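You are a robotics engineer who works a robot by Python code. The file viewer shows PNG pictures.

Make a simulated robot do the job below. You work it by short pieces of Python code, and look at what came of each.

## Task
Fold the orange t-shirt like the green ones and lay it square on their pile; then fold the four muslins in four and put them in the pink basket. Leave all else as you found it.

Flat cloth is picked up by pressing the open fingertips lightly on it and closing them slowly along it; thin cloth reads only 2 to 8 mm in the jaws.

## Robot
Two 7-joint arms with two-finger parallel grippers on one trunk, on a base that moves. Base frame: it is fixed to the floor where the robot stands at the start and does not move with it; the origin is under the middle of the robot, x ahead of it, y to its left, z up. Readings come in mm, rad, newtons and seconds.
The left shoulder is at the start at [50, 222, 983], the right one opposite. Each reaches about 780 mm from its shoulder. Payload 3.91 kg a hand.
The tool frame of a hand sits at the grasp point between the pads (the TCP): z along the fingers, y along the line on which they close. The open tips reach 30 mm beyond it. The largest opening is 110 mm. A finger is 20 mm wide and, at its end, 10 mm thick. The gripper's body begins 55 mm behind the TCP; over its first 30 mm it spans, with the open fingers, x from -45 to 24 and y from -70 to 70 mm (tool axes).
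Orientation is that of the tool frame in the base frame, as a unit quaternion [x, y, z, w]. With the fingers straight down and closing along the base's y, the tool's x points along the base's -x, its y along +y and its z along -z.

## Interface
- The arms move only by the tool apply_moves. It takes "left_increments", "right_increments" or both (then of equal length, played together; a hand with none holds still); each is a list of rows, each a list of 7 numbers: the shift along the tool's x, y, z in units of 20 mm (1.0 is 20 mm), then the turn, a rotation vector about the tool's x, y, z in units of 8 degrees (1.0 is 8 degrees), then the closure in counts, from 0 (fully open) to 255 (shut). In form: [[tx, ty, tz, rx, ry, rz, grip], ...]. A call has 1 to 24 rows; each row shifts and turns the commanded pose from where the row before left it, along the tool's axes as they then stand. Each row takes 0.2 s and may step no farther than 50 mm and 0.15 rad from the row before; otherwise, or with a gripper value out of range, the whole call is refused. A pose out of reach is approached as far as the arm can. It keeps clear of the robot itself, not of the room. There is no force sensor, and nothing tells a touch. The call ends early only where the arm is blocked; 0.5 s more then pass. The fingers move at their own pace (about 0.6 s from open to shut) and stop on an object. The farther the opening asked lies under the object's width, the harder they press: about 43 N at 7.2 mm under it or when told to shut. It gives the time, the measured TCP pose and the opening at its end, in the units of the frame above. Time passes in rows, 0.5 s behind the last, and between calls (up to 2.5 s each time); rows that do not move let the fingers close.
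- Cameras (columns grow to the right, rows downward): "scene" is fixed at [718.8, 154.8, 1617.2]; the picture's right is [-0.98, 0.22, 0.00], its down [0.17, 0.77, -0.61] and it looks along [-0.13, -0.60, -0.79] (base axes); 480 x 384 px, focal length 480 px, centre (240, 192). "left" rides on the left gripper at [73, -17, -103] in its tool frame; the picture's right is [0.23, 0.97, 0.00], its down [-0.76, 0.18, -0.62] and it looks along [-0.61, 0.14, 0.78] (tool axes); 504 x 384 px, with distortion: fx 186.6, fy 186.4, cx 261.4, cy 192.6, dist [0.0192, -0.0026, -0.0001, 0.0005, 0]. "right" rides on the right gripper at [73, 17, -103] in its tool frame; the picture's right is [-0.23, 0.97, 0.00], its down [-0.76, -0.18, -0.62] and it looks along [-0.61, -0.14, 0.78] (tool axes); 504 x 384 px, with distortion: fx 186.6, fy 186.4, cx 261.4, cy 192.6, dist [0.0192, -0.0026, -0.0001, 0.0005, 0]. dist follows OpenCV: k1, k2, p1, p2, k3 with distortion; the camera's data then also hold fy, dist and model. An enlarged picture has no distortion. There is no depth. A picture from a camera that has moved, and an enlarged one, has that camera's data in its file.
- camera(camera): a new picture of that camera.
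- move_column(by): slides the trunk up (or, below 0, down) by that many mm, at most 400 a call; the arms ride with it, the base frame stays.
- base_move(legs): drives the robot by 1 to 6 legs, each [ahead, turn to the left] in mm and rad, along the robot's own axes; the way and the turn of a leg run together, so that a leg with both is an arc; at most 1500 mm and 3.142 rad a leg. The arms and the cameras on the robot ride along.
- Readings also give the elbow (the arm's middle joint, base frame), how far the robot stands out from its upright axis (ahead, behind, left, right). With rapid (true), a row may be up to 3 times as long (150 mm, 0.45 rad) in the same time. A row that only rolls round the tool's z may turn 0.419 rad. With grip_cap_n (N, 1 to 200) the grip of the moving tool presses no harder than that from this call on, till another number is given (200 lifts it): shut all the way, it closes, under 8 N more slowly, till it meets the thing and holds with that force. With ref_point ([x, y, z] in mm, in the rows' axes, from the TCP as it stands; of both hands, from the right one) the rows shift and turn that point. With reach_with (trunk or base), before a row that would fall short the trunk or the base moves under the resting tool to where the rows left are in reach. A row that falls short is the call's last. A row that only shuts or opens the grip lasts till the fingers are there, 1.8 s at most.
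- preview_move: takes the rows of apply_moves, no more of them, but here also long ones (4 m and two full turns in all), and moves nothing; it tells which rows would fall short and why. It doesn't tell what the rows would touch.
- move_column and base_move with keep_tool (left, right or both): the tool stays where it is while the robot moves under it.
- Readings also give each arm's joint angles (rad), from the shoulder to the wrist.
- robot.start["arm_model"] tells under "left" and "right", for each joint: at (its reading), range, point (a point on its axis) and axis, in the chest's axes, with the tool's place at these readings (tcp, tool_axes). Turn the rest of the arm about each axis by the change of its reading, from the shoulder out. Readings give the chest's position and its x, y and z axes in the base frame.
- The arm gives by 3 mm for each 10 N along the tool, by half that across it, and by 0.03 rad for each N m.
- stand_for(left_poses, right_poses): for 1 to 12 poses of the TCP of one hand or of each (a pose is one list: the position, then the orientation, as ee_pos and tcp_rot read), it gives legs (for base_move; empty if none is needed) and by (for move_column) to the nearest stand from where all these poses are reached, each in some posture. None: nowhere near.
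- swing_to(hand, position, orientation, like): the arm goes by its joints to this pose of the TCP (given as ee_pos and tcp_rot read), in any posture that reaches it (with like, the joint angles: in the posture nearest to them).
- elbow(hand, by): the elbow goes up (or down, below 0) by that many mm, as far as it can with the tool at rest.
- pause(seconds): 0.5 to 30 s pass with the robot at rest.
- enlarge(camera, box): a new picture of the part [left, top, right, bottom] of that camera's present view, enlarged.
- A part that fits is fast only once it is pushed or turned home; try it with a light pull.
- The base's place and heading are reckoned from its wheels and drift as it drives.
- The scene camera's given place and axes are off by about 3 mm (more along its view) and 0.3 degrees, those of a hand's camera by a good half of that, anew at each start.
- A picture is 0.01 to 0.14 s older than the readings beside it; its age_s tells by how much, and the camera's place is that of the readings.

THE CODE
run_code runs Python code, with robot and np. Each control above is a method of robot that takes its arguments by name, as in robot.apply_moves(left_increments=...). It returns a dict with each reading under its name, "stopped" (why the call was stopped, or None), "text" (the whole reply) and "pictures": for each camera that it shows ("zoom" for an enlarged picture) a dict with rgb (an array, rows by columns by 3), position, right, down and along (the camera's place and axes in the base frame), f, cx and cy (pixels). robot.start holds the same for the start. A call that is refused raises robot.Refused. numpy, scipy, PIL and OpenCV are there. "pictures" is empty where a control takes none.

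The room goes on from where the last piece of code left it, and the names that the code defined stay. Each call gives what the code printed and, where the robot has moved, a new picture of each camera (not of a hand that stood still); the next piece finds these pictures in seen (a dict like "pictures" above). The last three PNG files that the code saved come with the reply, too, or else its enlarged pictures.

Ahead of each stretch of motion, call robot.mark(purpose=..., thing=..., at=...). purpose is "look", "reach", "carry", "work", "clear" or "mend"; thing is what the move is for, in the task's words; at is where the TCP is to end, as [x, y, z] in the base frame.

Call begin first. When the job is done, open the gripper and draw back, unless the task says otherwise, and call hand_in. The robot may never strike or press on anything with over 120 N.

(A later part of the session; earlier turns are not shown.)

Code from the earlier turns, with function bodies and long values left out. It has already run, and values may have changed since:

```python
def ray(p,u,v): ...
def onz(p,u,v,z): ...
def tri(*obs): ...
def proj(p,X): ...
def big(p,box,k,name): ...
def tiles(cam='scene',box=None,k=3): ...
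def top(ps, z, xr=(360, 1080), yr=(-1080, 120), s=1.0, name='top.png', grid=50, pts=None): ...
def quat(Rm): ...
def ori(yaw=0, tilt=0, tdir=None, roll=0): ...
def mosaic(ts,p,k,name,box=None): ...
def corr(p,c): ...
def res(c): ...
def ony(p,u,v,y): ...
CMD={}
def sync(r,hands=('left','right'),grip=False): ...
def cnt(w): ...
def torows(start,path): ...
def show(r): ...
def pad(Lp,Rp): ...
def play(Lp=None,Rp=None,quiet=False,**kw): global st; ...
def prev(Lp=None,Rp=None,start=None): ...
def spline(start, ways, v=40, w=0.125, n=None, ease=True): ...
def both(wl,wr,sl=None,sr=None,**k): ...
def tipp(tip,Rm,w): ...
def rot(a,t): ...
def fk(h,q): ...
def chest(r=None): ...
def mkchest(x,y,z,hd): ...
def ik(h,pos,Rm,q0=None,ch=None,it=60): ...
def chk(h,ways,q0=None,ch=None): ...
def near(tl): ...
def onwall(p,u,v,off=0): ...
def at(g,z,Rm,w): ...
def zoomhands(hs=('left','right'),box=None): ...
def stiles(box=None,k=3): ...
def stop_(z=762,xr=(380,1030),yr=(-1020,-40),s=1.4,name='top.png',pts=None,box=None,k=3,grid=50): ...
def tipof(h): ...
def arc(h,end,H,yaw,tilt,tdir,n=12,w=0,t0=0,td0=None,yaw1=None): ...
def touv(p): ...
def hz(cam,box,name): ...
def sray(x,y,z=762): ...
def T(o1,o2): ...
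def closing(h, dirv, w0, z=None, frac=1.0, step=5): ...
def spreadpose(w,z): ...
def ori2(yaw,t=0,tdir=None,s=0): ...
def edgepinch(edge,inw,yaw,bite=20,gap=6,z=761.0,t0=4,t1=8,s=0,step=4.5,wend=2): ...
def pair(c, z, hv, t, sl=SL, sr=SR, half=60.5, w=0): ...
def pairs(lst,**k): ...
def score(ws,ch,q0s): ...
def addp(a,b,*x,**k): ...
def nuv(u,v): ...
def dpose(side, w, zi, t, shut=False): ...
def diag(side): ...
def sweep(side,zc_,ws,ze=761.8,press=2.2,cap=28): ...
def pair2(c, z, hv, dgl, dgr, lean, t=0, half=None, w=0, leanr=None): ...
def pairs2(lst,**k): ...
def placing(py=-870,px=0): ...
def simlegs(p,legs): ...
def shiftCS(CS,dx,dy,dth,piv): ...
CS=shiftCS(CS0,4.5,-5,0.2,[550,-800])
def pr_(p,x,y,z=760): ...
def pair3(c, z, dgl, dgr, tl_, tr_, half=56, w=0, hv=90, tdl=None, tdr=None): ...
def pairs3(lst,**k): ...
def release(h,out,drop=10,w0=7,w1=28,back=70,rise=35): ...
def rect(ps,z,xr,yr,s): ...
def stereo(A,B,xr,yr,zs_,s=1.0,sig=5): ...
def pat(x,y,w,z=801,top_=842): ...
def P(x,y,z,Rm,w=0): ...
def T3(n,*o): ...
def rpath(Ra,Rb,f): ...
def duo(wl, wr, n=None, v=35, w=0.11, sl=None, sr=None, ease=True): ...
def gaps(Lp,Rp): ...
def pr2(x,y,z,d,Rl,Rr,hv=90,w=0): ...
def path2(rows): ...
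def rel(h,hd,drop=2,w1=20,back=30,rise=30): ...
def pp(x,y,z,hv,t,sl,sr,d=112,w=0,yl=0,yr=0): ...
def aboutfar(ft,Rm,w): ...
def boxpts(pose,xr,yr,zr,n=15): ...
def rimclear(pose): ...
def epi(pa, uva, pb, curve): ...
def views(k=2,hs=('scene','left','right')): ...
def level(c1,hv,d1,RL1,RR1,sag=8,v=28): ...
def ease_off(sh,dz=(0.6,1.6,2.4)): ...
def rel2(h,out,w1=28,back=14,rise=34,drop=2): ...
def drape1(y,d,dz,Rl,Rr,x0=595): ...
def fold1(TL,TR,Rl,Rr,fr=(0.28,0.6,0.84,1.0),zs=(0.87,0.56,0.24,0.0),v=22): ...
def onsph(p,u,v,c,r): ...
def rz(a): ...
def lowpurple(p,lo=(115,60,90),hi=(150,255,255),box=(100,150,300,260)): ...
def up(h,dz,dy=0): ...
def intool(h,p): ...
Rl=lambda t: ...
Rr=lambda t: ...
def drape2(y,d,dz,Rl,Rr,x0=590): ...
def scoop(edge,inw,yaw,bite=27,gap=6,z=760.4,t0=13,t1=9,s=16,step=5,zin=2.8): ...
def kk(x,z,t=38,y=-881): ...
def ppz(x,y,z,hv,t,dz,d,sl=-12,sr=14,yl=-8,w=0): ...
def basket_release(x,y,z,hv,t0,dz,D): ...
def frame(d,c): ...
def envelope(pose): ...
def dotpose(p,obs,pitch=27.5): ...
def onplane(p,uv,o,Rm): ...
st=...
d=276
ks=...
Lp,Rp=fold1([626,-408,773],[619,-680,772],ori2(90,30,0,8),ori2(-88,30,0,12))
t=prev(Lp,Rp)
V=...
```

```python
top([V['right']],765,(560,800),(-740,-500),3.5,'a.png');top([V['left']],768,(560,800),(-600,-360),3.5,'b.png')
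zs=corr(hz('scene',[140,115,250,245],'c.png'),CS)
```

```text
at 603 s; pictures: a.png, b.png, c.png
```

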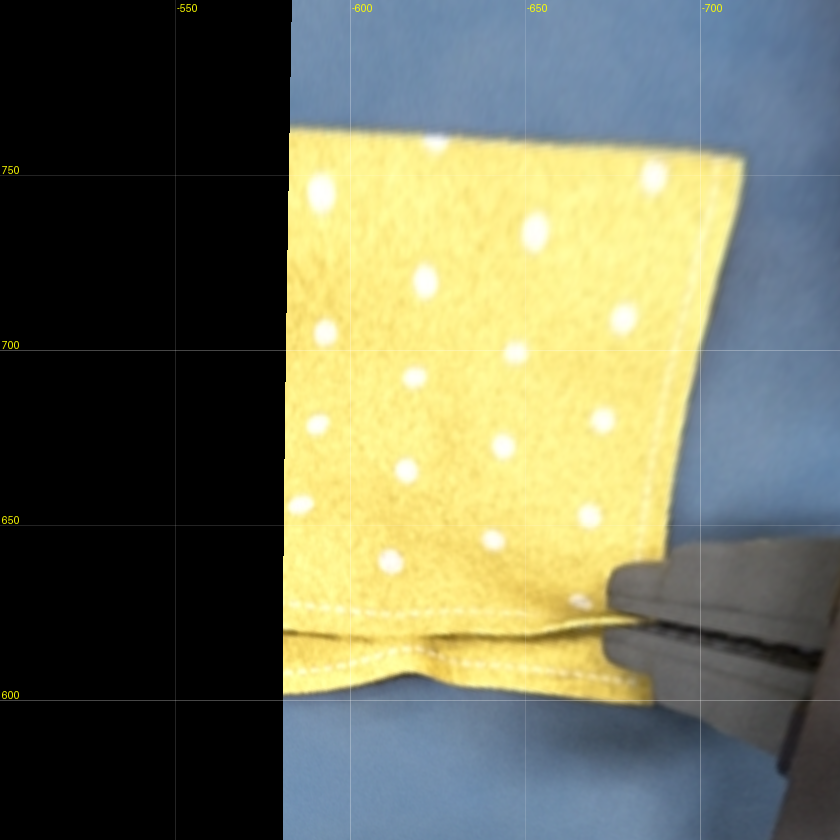

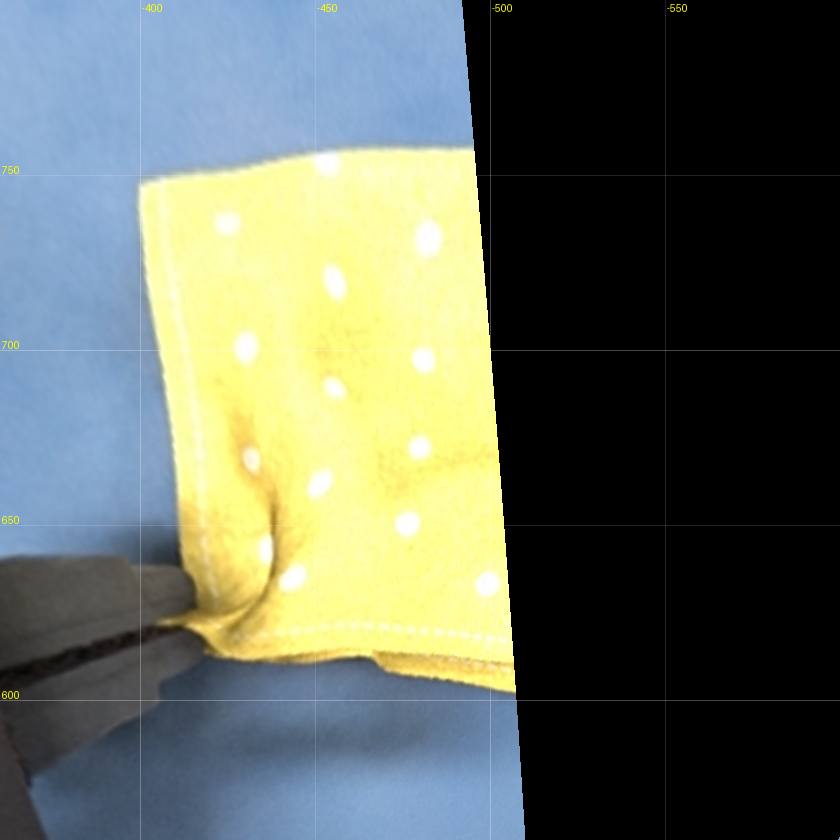

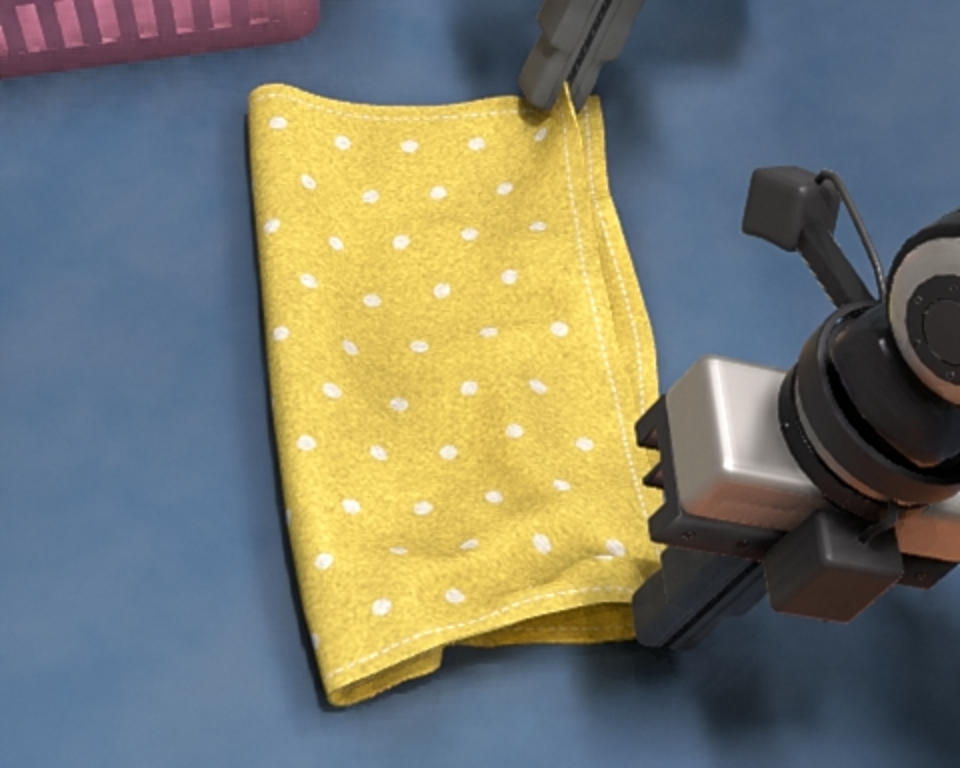

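```python
wl=[tipp([623,-406,771.5],CMD['left'][1],0)];wr=[tipp([609,-680,771],CMD['right'][1],0)]
Lp,Rp=duo(wl,wr,n=2,ease=False)
sv=dict(CMD);CMD['left']=Lp[-1];CMD['right']=Rp[-1]
L2=rel2('left',180,w1=28,back=16,rise=34);R2=rel2('right',180,w1=28,back=18,rise=34)
CMD.update(sv)
# straighten the left hand on the way up
for i,f in ((2,0.1),(3,0.35),(4,0.7)):
    tp=L2[i][0]+30*L2[i][1][:,2];L2[i]=tipp(tp,ori2(90+6*f,30-10*f,0,8),28)
t=prev(Lp+L2,Rp+R2);print(t[:400])
if 'short' not in t:
    robot.mark(purpose='work',thing='yellow muslin, first fold',at=list(map(float,Rp[-1][0])))
    play(Lp,Rp,quiet=True)
    robot.mark(purpose='clear',thing='yellow muslin',at=list(map(float,R2[-1][0])))
    play(L2,R2)
    V=views(hs=('left','right'))
    zs=corr(hz('scene',[140,115,250,245],'c.png'),CS)
```

```text
every row is in reach
left [ 589.4 -402.1  837.1] err [-0.7 -0.3 -0.1] ang 0.2 w 27.9 q [2.04, 1.82, -1.86, 2.5, -1.74, 1.4, -0.61] elb [326.0, -164.0, 954.0]
right [ 572.9 -686.5  833.9] err [ 1.4 -0.3 -1.1] ang 0.4 w 27.8 q [1.88, 0.24, -1.79, 2.13, -1.94, 1.15, 0.15] elb [475.0, -1004.0, 1071.0]
t 605.0 chest [210.9, -665.9, 983.8] stopped None
at 605 s; pictures: scene, right, left, left.png, right.png, c.png
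```

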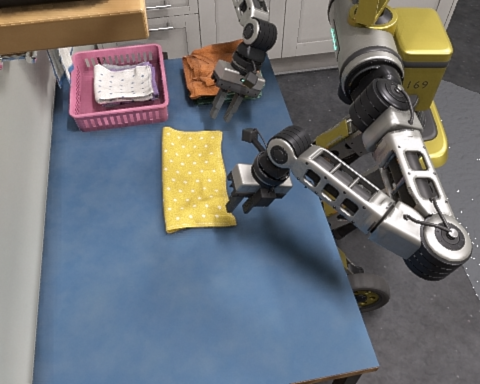

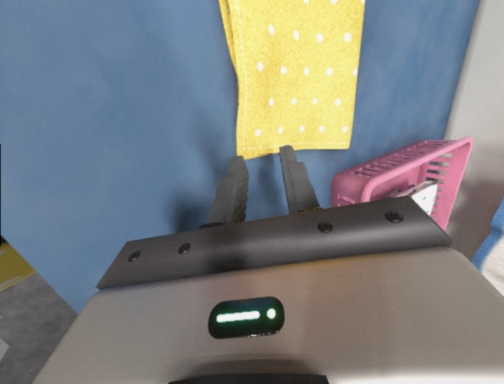

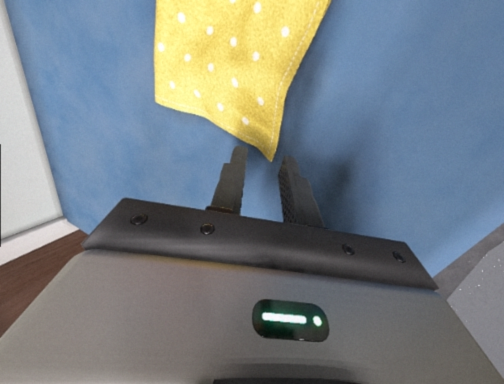

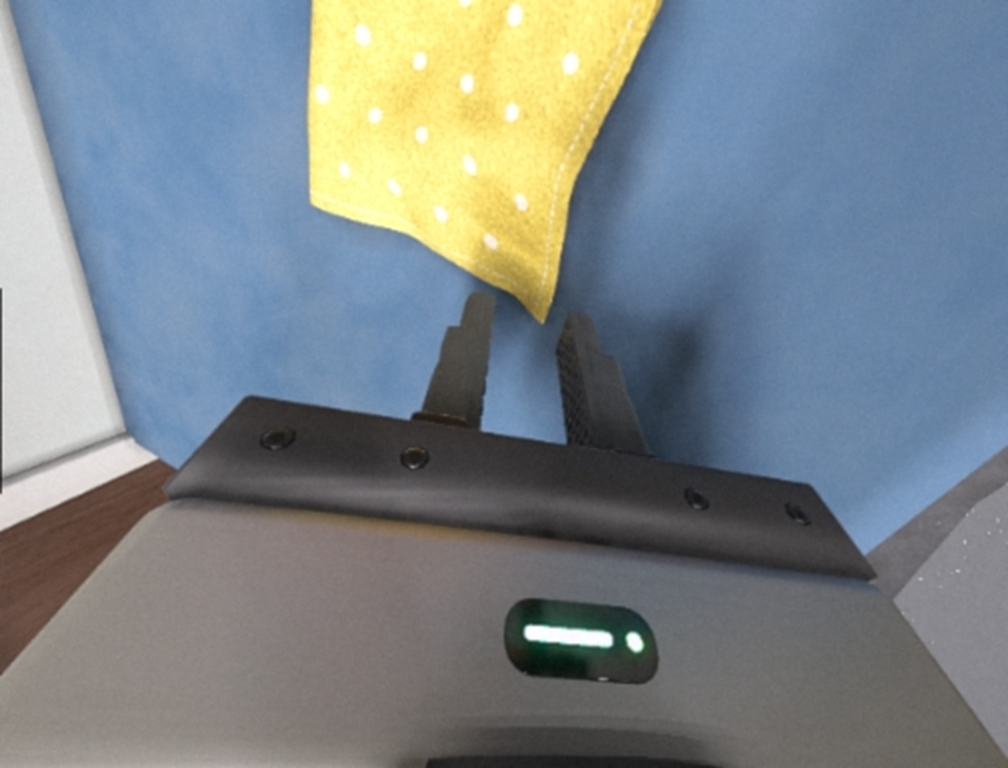

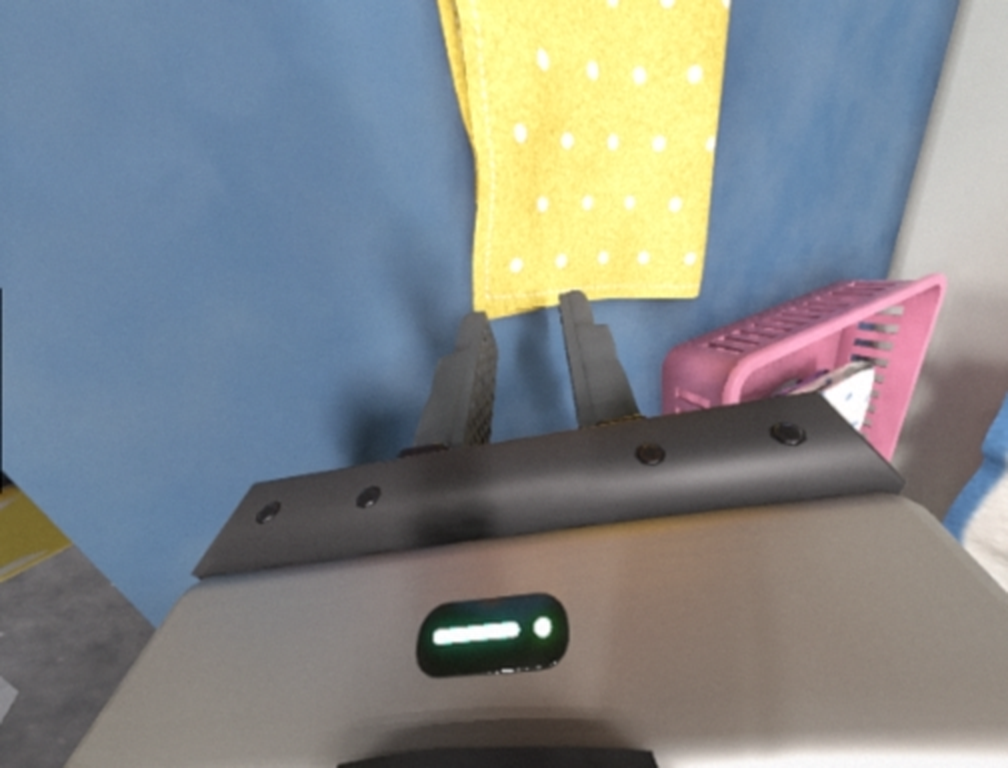

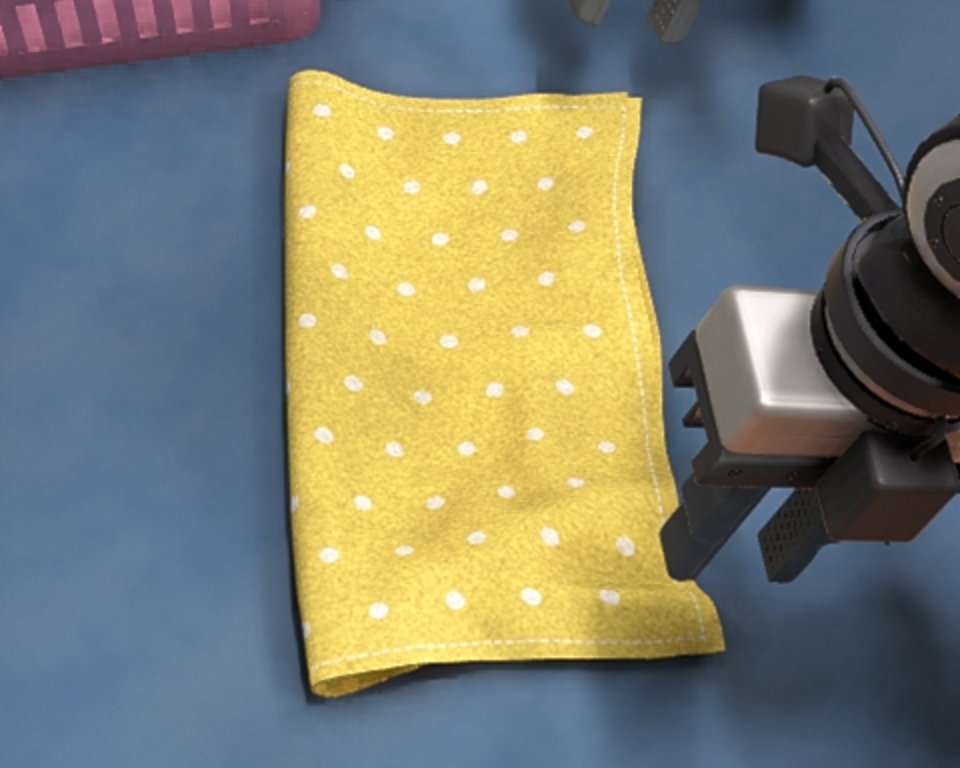

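```python
zr=hz('right',[220,90,370,180],'b.png')
Fc=T3('fold corner',(zs,(292,76)),(V['right'],(699,297)))
print('top corner',onz(zs,641/2,98/2,764),'low corner',onz(zs,627/2,93/2,762),onz(V['right'],474/2,312/2,764))
for uv in [(292,76),(320,72),(350,84),(400,96),(480,99),(540,94),(600,94)]: print(uv,onz(zs,uv[0]/2,uv[1]/2,764),onz(zs,uv[0]/2,uv[1]/2,774))
for uv in [(699,297),(660,298),(600,299),(560,305),(500,316)]: print(uv,onz(V['right'],uv[0]/2,uv[1]/2,764),onz(V['right'],uv[0]/2,uv[1]/2,774))
for uv in [(312,685),(724,651),(286,350),(655,330)]: print(uv,onz(zs,uv[0]/2,uv[1]/2,765))
top([V['right']],764,(560,800),(-740,-500),3.5,'a.png')
top([zs],764,(540,800),(-740,-380),2.6,'c.png');None
```

```text
fold corner [ 724.  -710.9  777.2] [0.0, 0.0]
top corner [ 582.5 -681.1  764. ] low corner [ 587.4 -687.2  762. ] [ 582.6 -681.2  764. ]
(292, 76) [ 724.1 -724.5  764. ] [ 724.  -714.2  774. ]
(320, 72) [ 712.2 -724.4  764. ] [ 712.3 -714.1  774. ]
(350, 84) [ 700.8 -714.7  764. ] [ 701.  -704.5  774. ]
(400, 96) [ 681.2 -703.3  764. ] [ 681.6 -693.3  774. ]
(480, 99) [ 648.6 -694.6  764. ] [ 649.4 -684.7  774. ]
(540, 94) [ 623.5 -692.2  764. ] [ 624.7 -682.3  774. ]
(600, 94) [ 598.9 -687.   764. ] [ 600.3 -677.2  774. ]
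(699, 297) [ 739.6 -716.9  764. ] [ 727.8 -712.4  774. ]
(660, 298) [ 704.9 -707.9  764. ] [ 695.  -703.9  774. ]
(600, 299) [ 658.9 -695.7  764. ] [ 651.6 -692.4  774. ]
(560, 305) [ 631.9 -691.6  764. ] [ 626.1 -688.5  774. ]
(500, 316) [ 595.7 -687.2  764. ] [ 592.  -684.3  774. ]
(312, 685) [ 752.2 -418.1  765. ]
(724, 651) [ 605.7 -401.6  765. ]
(286, 350) [ 743.6 -574.5  765. ]
(655, 330) [ 601.2 -554.5  765. ]
at 605 s; pictures: b.png, a.png, c.png
```

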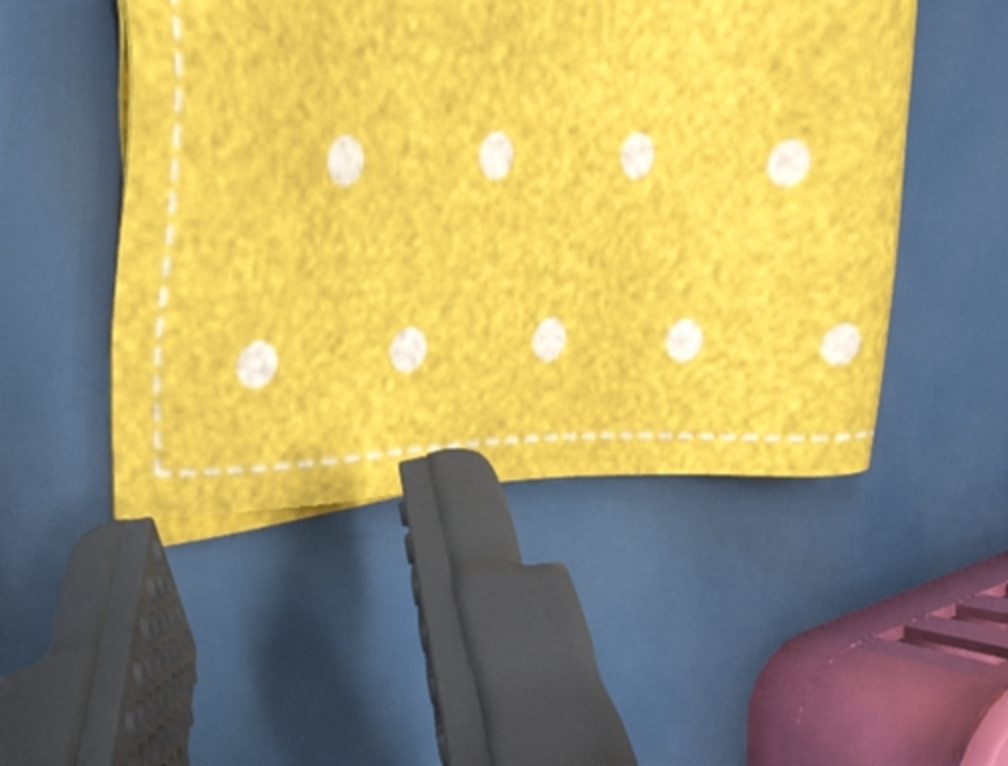

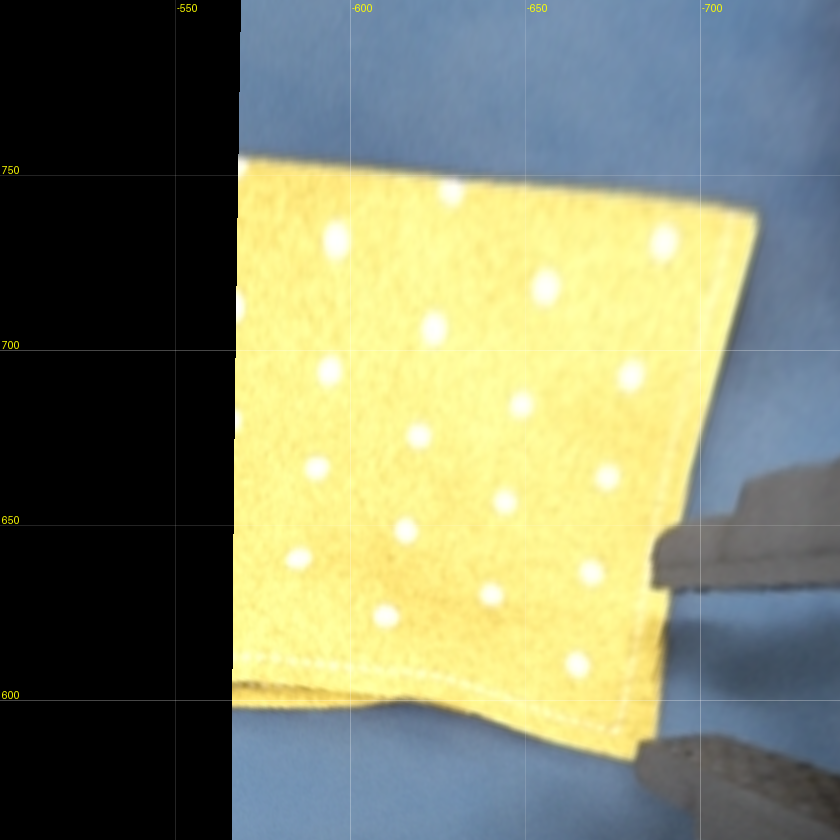

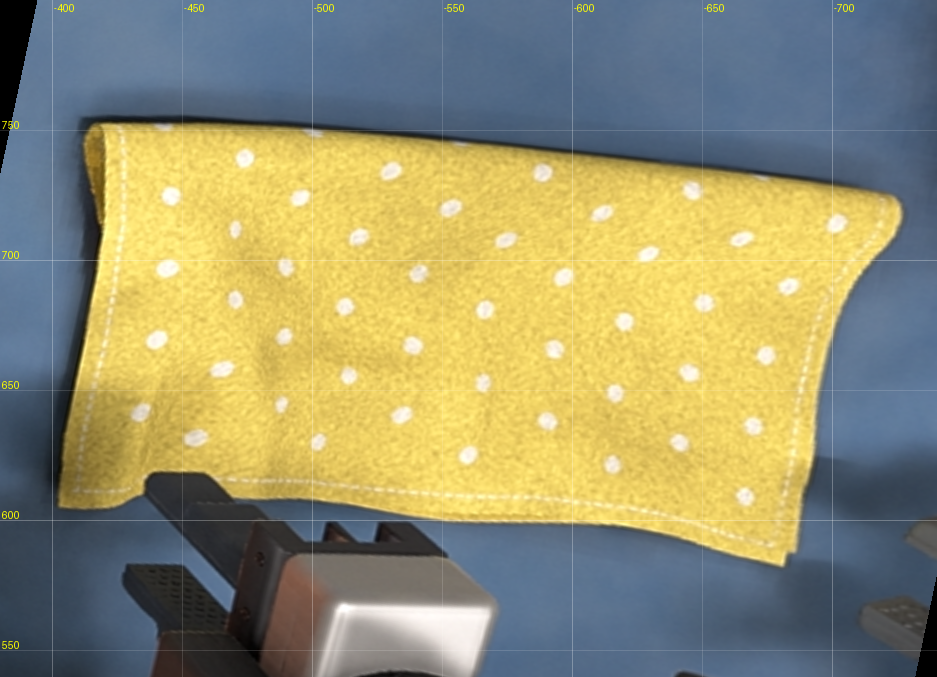

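```python
dl,sl_=edgepinch([707,-706],81,180-9,bite=27,gap=6,z=760,t0=3,t1=6,s=-17)
dr,sr_=scoop([602,-689],81,-180-9,bite=29,gap=7,t0=6,t1=6,s=5,z=759.5)
print(len(dl),len(sl_),len(dr),len(sr_))
for x in dl+sl_: print('L',np.round(x[0]+30*x[1][:,2],1),x[2])
for x in dr+sr_: print('R',np.round(x[0]+30*x[1][:,2],1),x[2])
print(tipof('left'),tipof('right'))
```

```text
5 8 4 9
L [ 708.6 -695.6  786.9] 33
L [ 708.6 -695.6  774.9] 33
L [ 708.6 -695.6  767.9] 33
L [ 708.6 -695.6  764.4] 33
L [ 708.6 -695.6  762.9] 33
L [ 709.  -693.4  762.9] 28.5
L [ 709.3 -691.2  762.9] 24.0
L [ 709.7 -689.   762.9] 19.5
L [ 710.1 -686.7  762.9] 15.0
L [ 710.4 -684.5  762.9] 10.5
L [ 710.8 -682.3  762.9] 6.0
L [ 711.1 -680.3  762.9] 0
L [ 711.1 -680.3  762.9] 0
R [ 603.7 -678.   784.6] 36
R [ 603.7 -678.   772.6] 36
R [ 603.7 -678.   765.6] 36
R [ 603.7 -678.   762.6] 36
R [ 604.1 -675.6  762.3] 31
R [ 604.5 -673.1  762. ] 26
R [ 604.9 -670.7  761.8] 21
R [ 605.3 -668.2  761.5] 16
R [ 605.7 -665.8  761.3] 11
R [ 606.1 -663.3  761. ] 6
R [ 606.4 -661.3  762.3] 0
R [ 606.4 -661.3  763.3] 0
R [ 606.4 -661.3  764.3] 0
[ 602. -406.  810.] [ 586.  -680.   809.5]
at 605 s; pictures: none, as the robot has not moved
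```

```python
print([rimclear(x) for x in (dl[-1],sl_[-1])],[rimclear(x) for x in (dr[-1],sr_[-1])],envelope(dl[-1]))
wl=[tipp([672,-530,845],ori2(135,12,10,-5),31),tipp([706,-660,820],ori2(166,4,60,-15),33),dl[0],dl[1]]
wr=[tipp([594,-682,816],ori2(-132,18,15,7),32),tipp([601,-679,806],ori2(-178,8,65,6),36),dr[0],dr[1]]
Lp,Rp=duo(wl,wr,v=34)
t=prev(Lp+dl[2:]+sl_[::3],Rp+dr[2:]+sr_[::3]);print(t[:500],len(Lp))
print([rimclear(x) for x in Rp[::2]])
if 'short' not in t:
    robot.mark(purpose='reach',thing='yellow muslin, right end of the strip',at=list(map(float,dr[-1][0])))
    play(Lp,Rp)
    zl=hz('left',[190,90,350,210],'a.png');zr=hz('right',[180,90,340,210],'b.png')
    zs=corr(hz('scene',[120,60,260,200],'c.png'),CS)
```

```text
[(np.float64(15.3), None), (np.float64(10.8), None)] [(None, None), (None, None)] {'body_x': np.float64(848.4), 'body_z': np.float64(833.4), 'fing_x': np.float64(729.3), 'fing_z': np.float64(758.6)}
every row is in reach 19
[(None, None), (None, None), (None, None), (None, np.float64(88.8)), (None, np.float64(65.1)), (None, np.float64(61.5)), (None, np.float64(86.5)), (None, None), (None, None), (None, None)]
left [ 714.8 -699.4  802.8] err [-2.3 -0.9 -0.8] ang 0.1 w 32.7 q [1.72, 0.2, -1.86, 1.04, -1.12, 1.66, 0.86] elb [603.0, -485.0, 1022.0]
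right [ 601.8 -680.6  801.5] err [ 1.1  0.1 -0.8] ang 0.2 w 36.5 q [1.7, 0.12, -1.68, 1.69, -1.54, 1.35, 1.52] elb [497.0, -972.0, 1020.0]
t 609.3 chest [210.8, -665.9, 984.4] stopped None
at 609 s; pictures: scene, right, left, a.png, b.png, c.png
```

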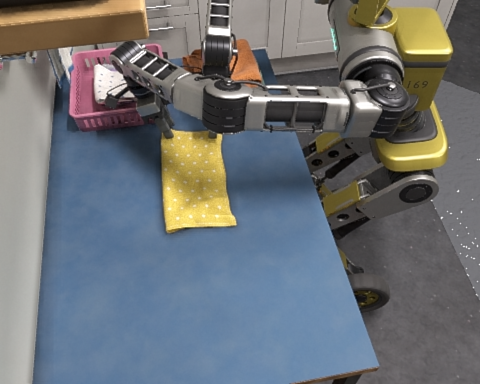

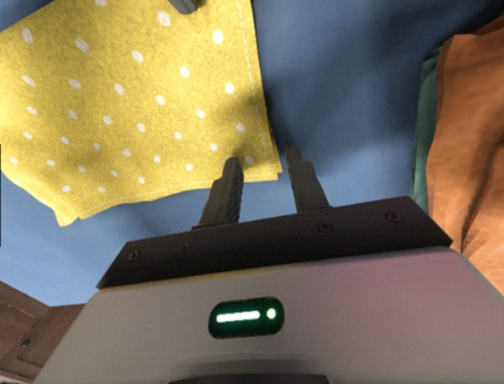

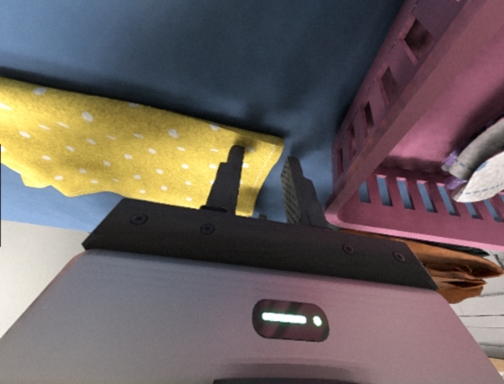

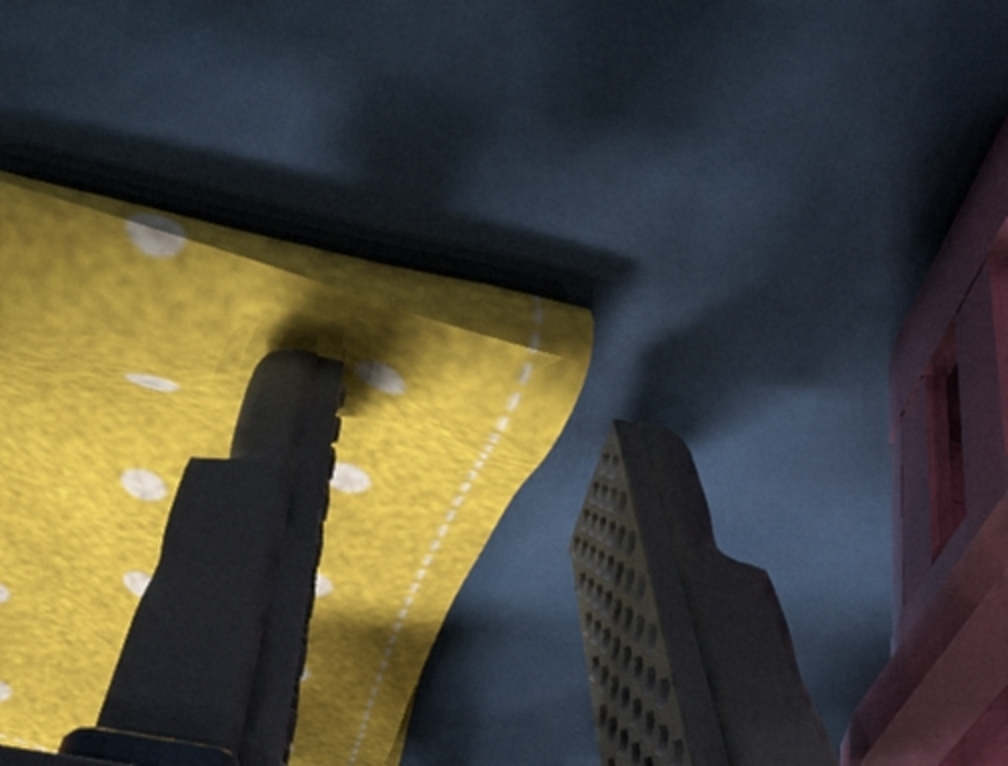

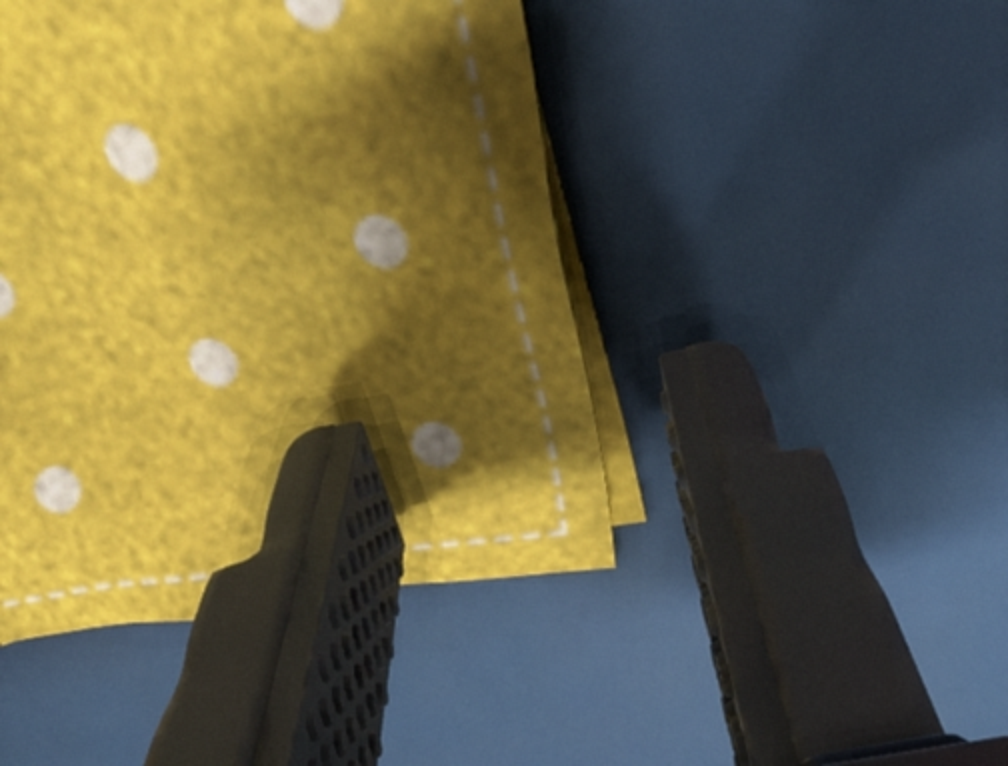

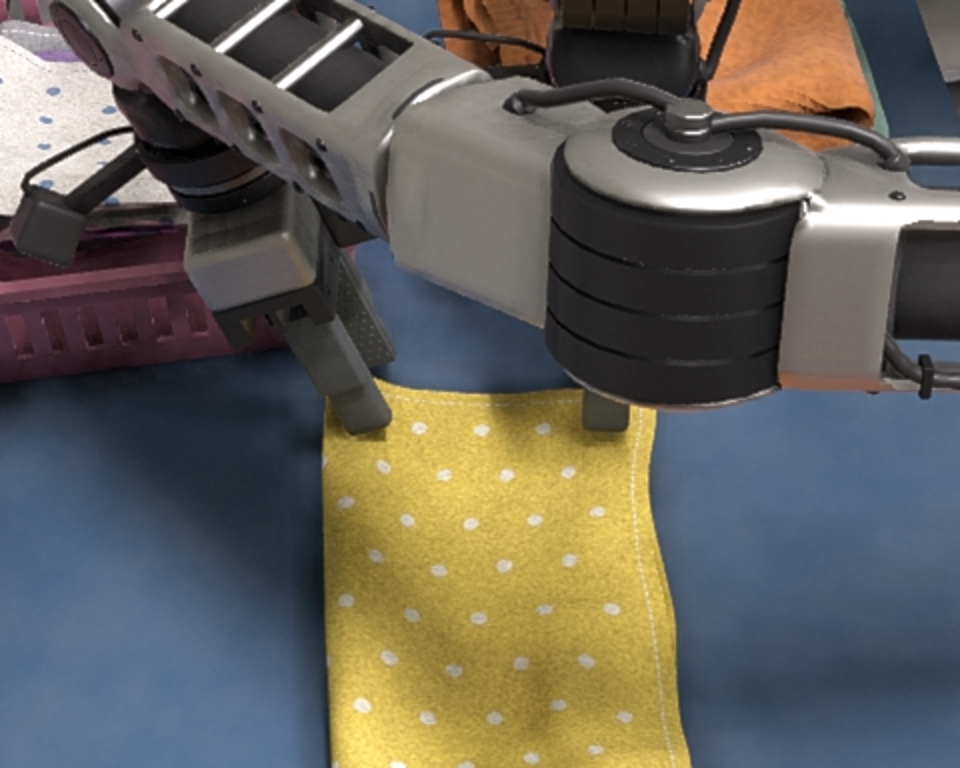

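```python
robot.mark(purpose='reach',thing='yellow muslin, right end of the strip',at=list(map(float,sr_[-1][0])))
La=dl[2:]+[dl[-1]]*0+sl_;Ra=dr[2:]+sr_
print(len(La),len(Ra))
n=max(len(La),len(Ra));La=La+[La[-1]]*(n-len(La));Ra=Ra+[Ra[-1]]*(n-len(Ra))
play(La,Ra)
D=float(np.linalg.norm(tipof('left')-tipof('right')));print(D,tipof('left'),tipof('right'))
zl=hz('left',[210,110,330,200],'a.png');zr=hz('right',[200,110,320,200],'b.png')
```

```text
11 11
left [ 716.5 -687.7  793.3] err [-2.8 -3.   1.8] ang 0.5 w 3.1 q [1.71, 0.21, -1.88, 1.05, -1.14, 1.66, 0.86] elb [603.0, -482.0, 1019.0]
right [ 605.  -664.7  793.7] err [ 1.7 -0.7 -0.3] ang 0.5 w 6.6 q [1.68, 0.05, -1.69, 1.63, -1.55, 1.35, 1.52] elb [502.0, -954.0, 1015.0]
t 611.7 chest [210.5, -666.1, 984.3] stopped None
106.40184258350318 [ 711.1 -680.3  762.9] [ 606.4 -661.3  764.3]
at 612 s; pictures: scene, right, left, a.png, b.png
```

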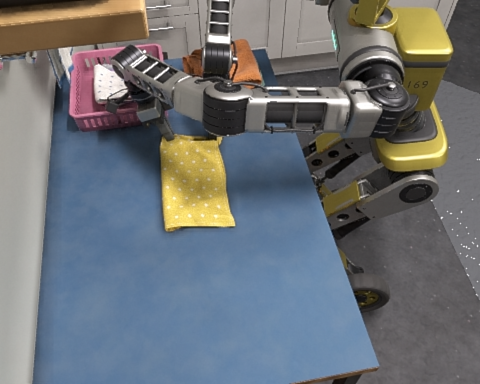

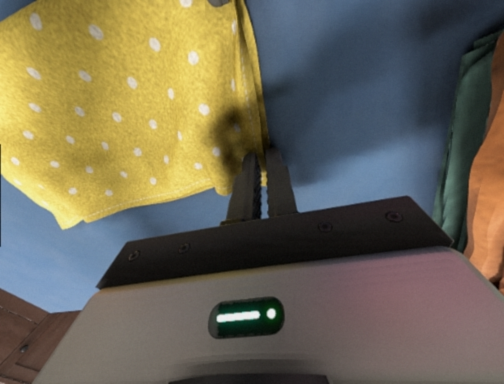

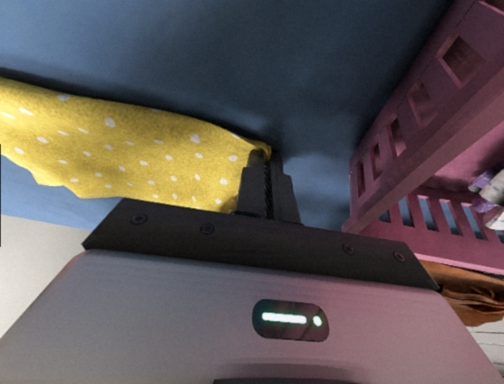

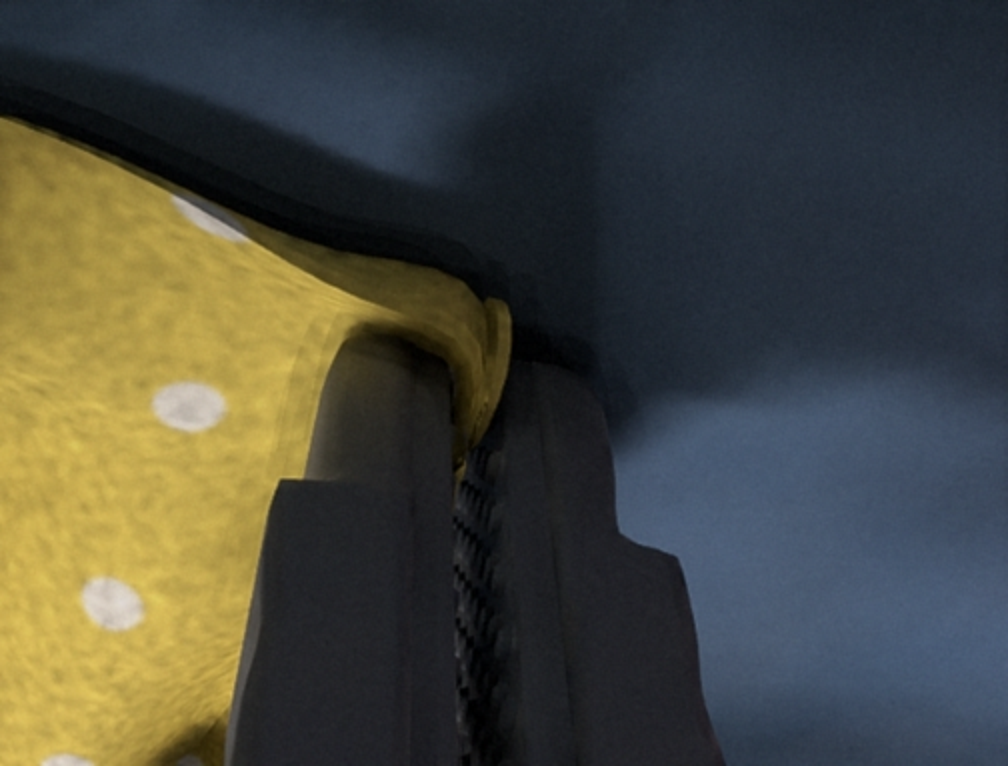

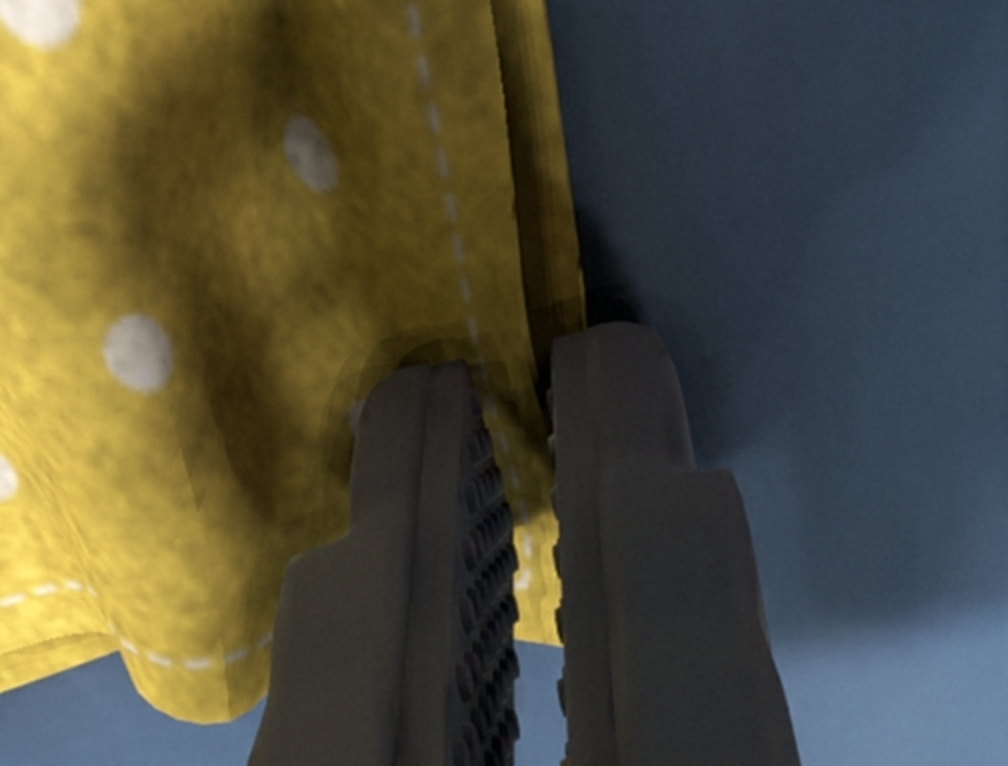

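```python
zr=hz('right',[170,60,330,220],'b.png')
zs=corr(hz('scene',[140,110,240,180],'c.png'),CS)
print({k:st[k] for k in st if 'grip' in k})
```

```text
{'left_grip_width': 3.1, 'right_grip_width': 6.6}
at 612 s; pictures: b.png, c.png
```

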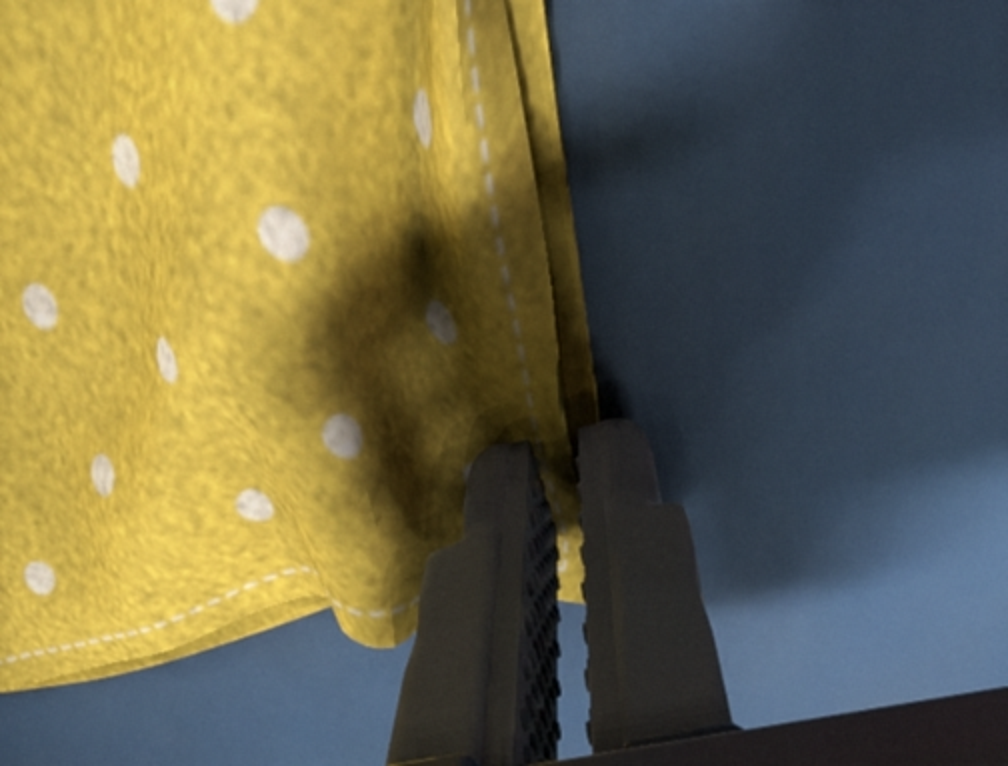

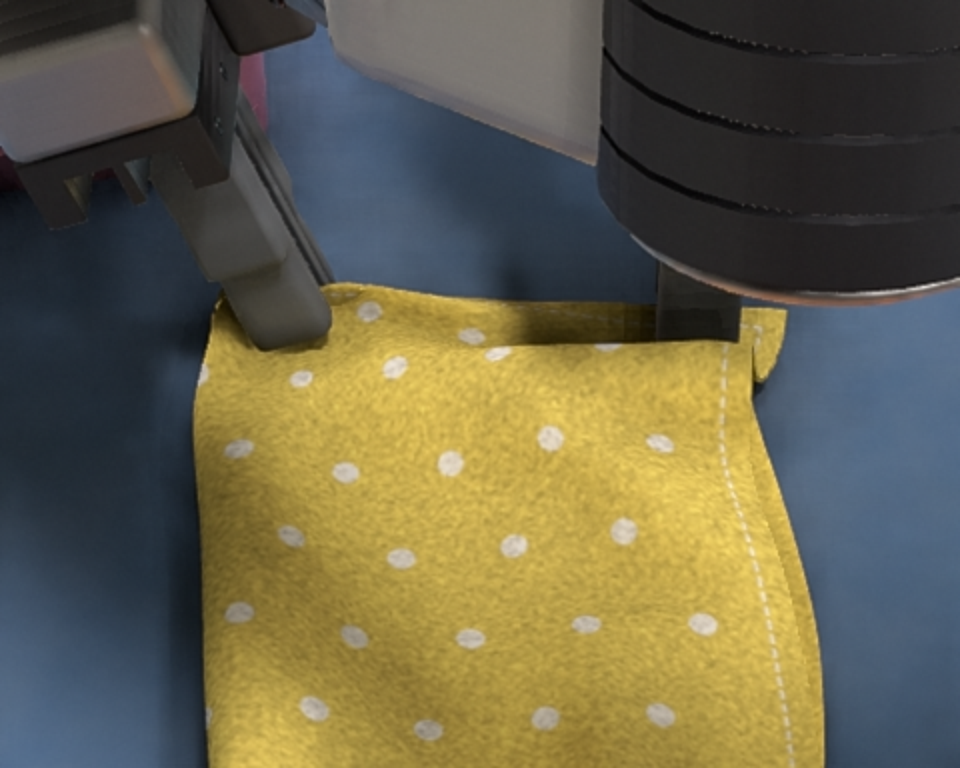

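```python
robot.mark(purpose='carry',thing='yellow muslin, lift its end',at=list(map(float,CMD['right'][0]+np.array([-2,-14,8]))))
Lq=[up('left',1.5),up('left',3.5,-1),up('left',6,-2)]
p,Rm,_=CMD['right']
Rq=[(p+np.array([-0.8,-5,0.5]),Rm,0),(p+np.array([-1.6,-10,3]),Rm,0),(p+np.array([-2.2,-14,8]),Rm,0)]
play(Lq,Rq)
zr=hz('right',[170,60,330,220],'b.png')
zs=corr(hz('scene',[140,110,240,180],'c.png'),CS)
```

```text
left [ 716.9 -687.6  797.6] err [-2.4 -0.9  0.1] ang 0.4 w 3.1 q [1.72, 0.2, -1.88, 1.04, -1.14, 1.68, 0.87] elb [603.0, -483.0, 1021.0]
right [ 602.6 -678.1  800.6] err [ 1.5 -0.1 -1.4] ang 0.2 w 1.6 q [1.69, 0.11, -1.68, 1.68, -1.54, 1.35, 1.52] elb [498.0, -969.0, 1018.0]
t 612.8 chest [210.8, -665.9, 984.3] stopped None
at 613 s; pictures: scene, right, left, b.png, c.png
```

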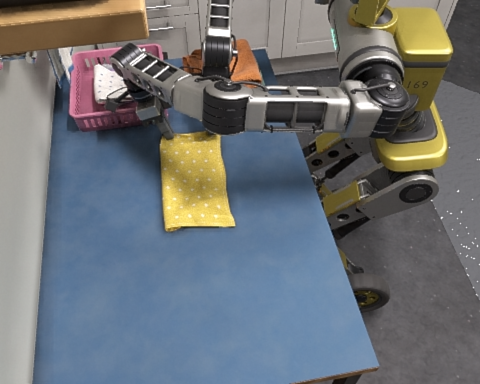

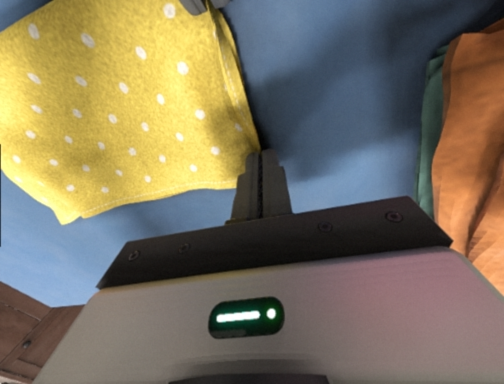

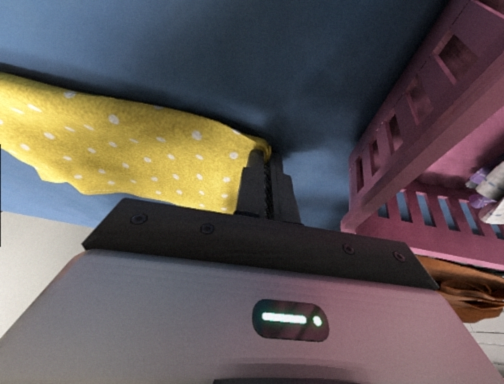

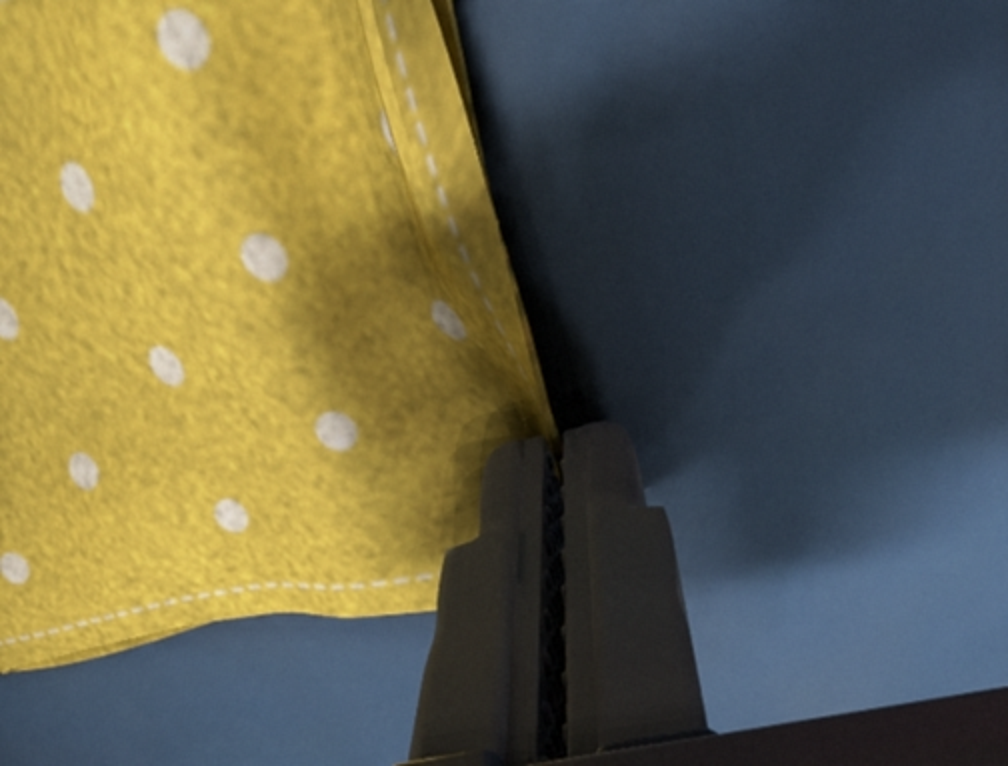

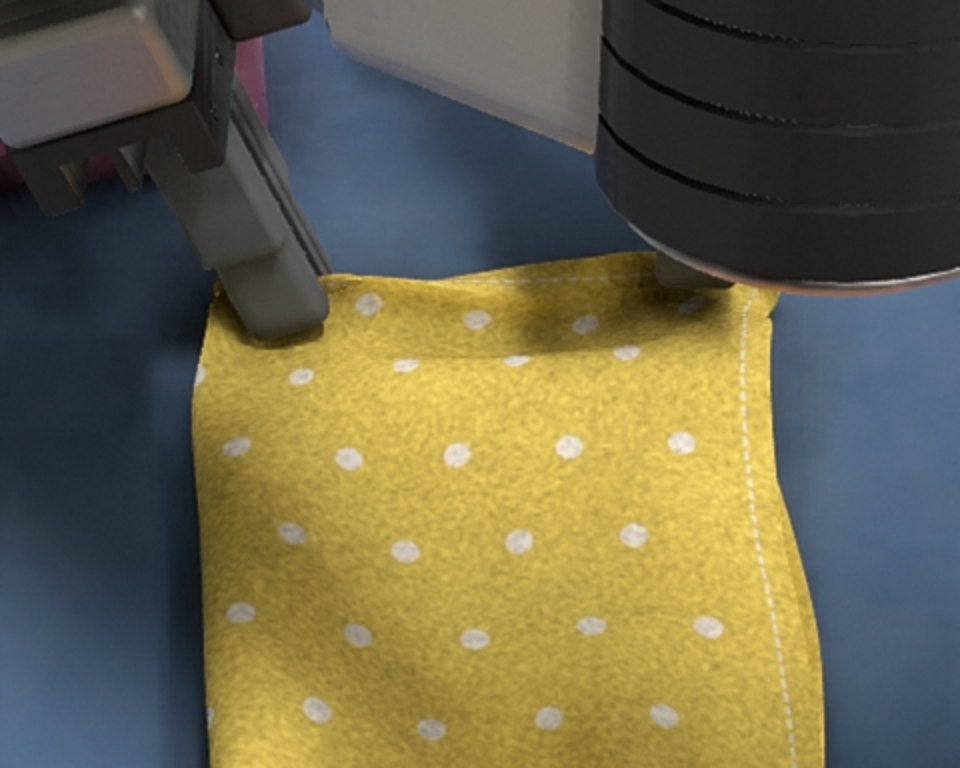

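```python
zr=hz('right',[170,0,290,110],'a.png')
zr2=hz('right',[150,130,270,220],'b.png')
zs=corr(hz('scene',[185,115,245,165],'c.png'),CS)
print(tipof('left'),tipof('right'))
```

```text
[ 711.1 -682.3  768.9] [ 604.2 -675.3  772.3]
at 613 s; pictures: a.png, b.png, c.png
```

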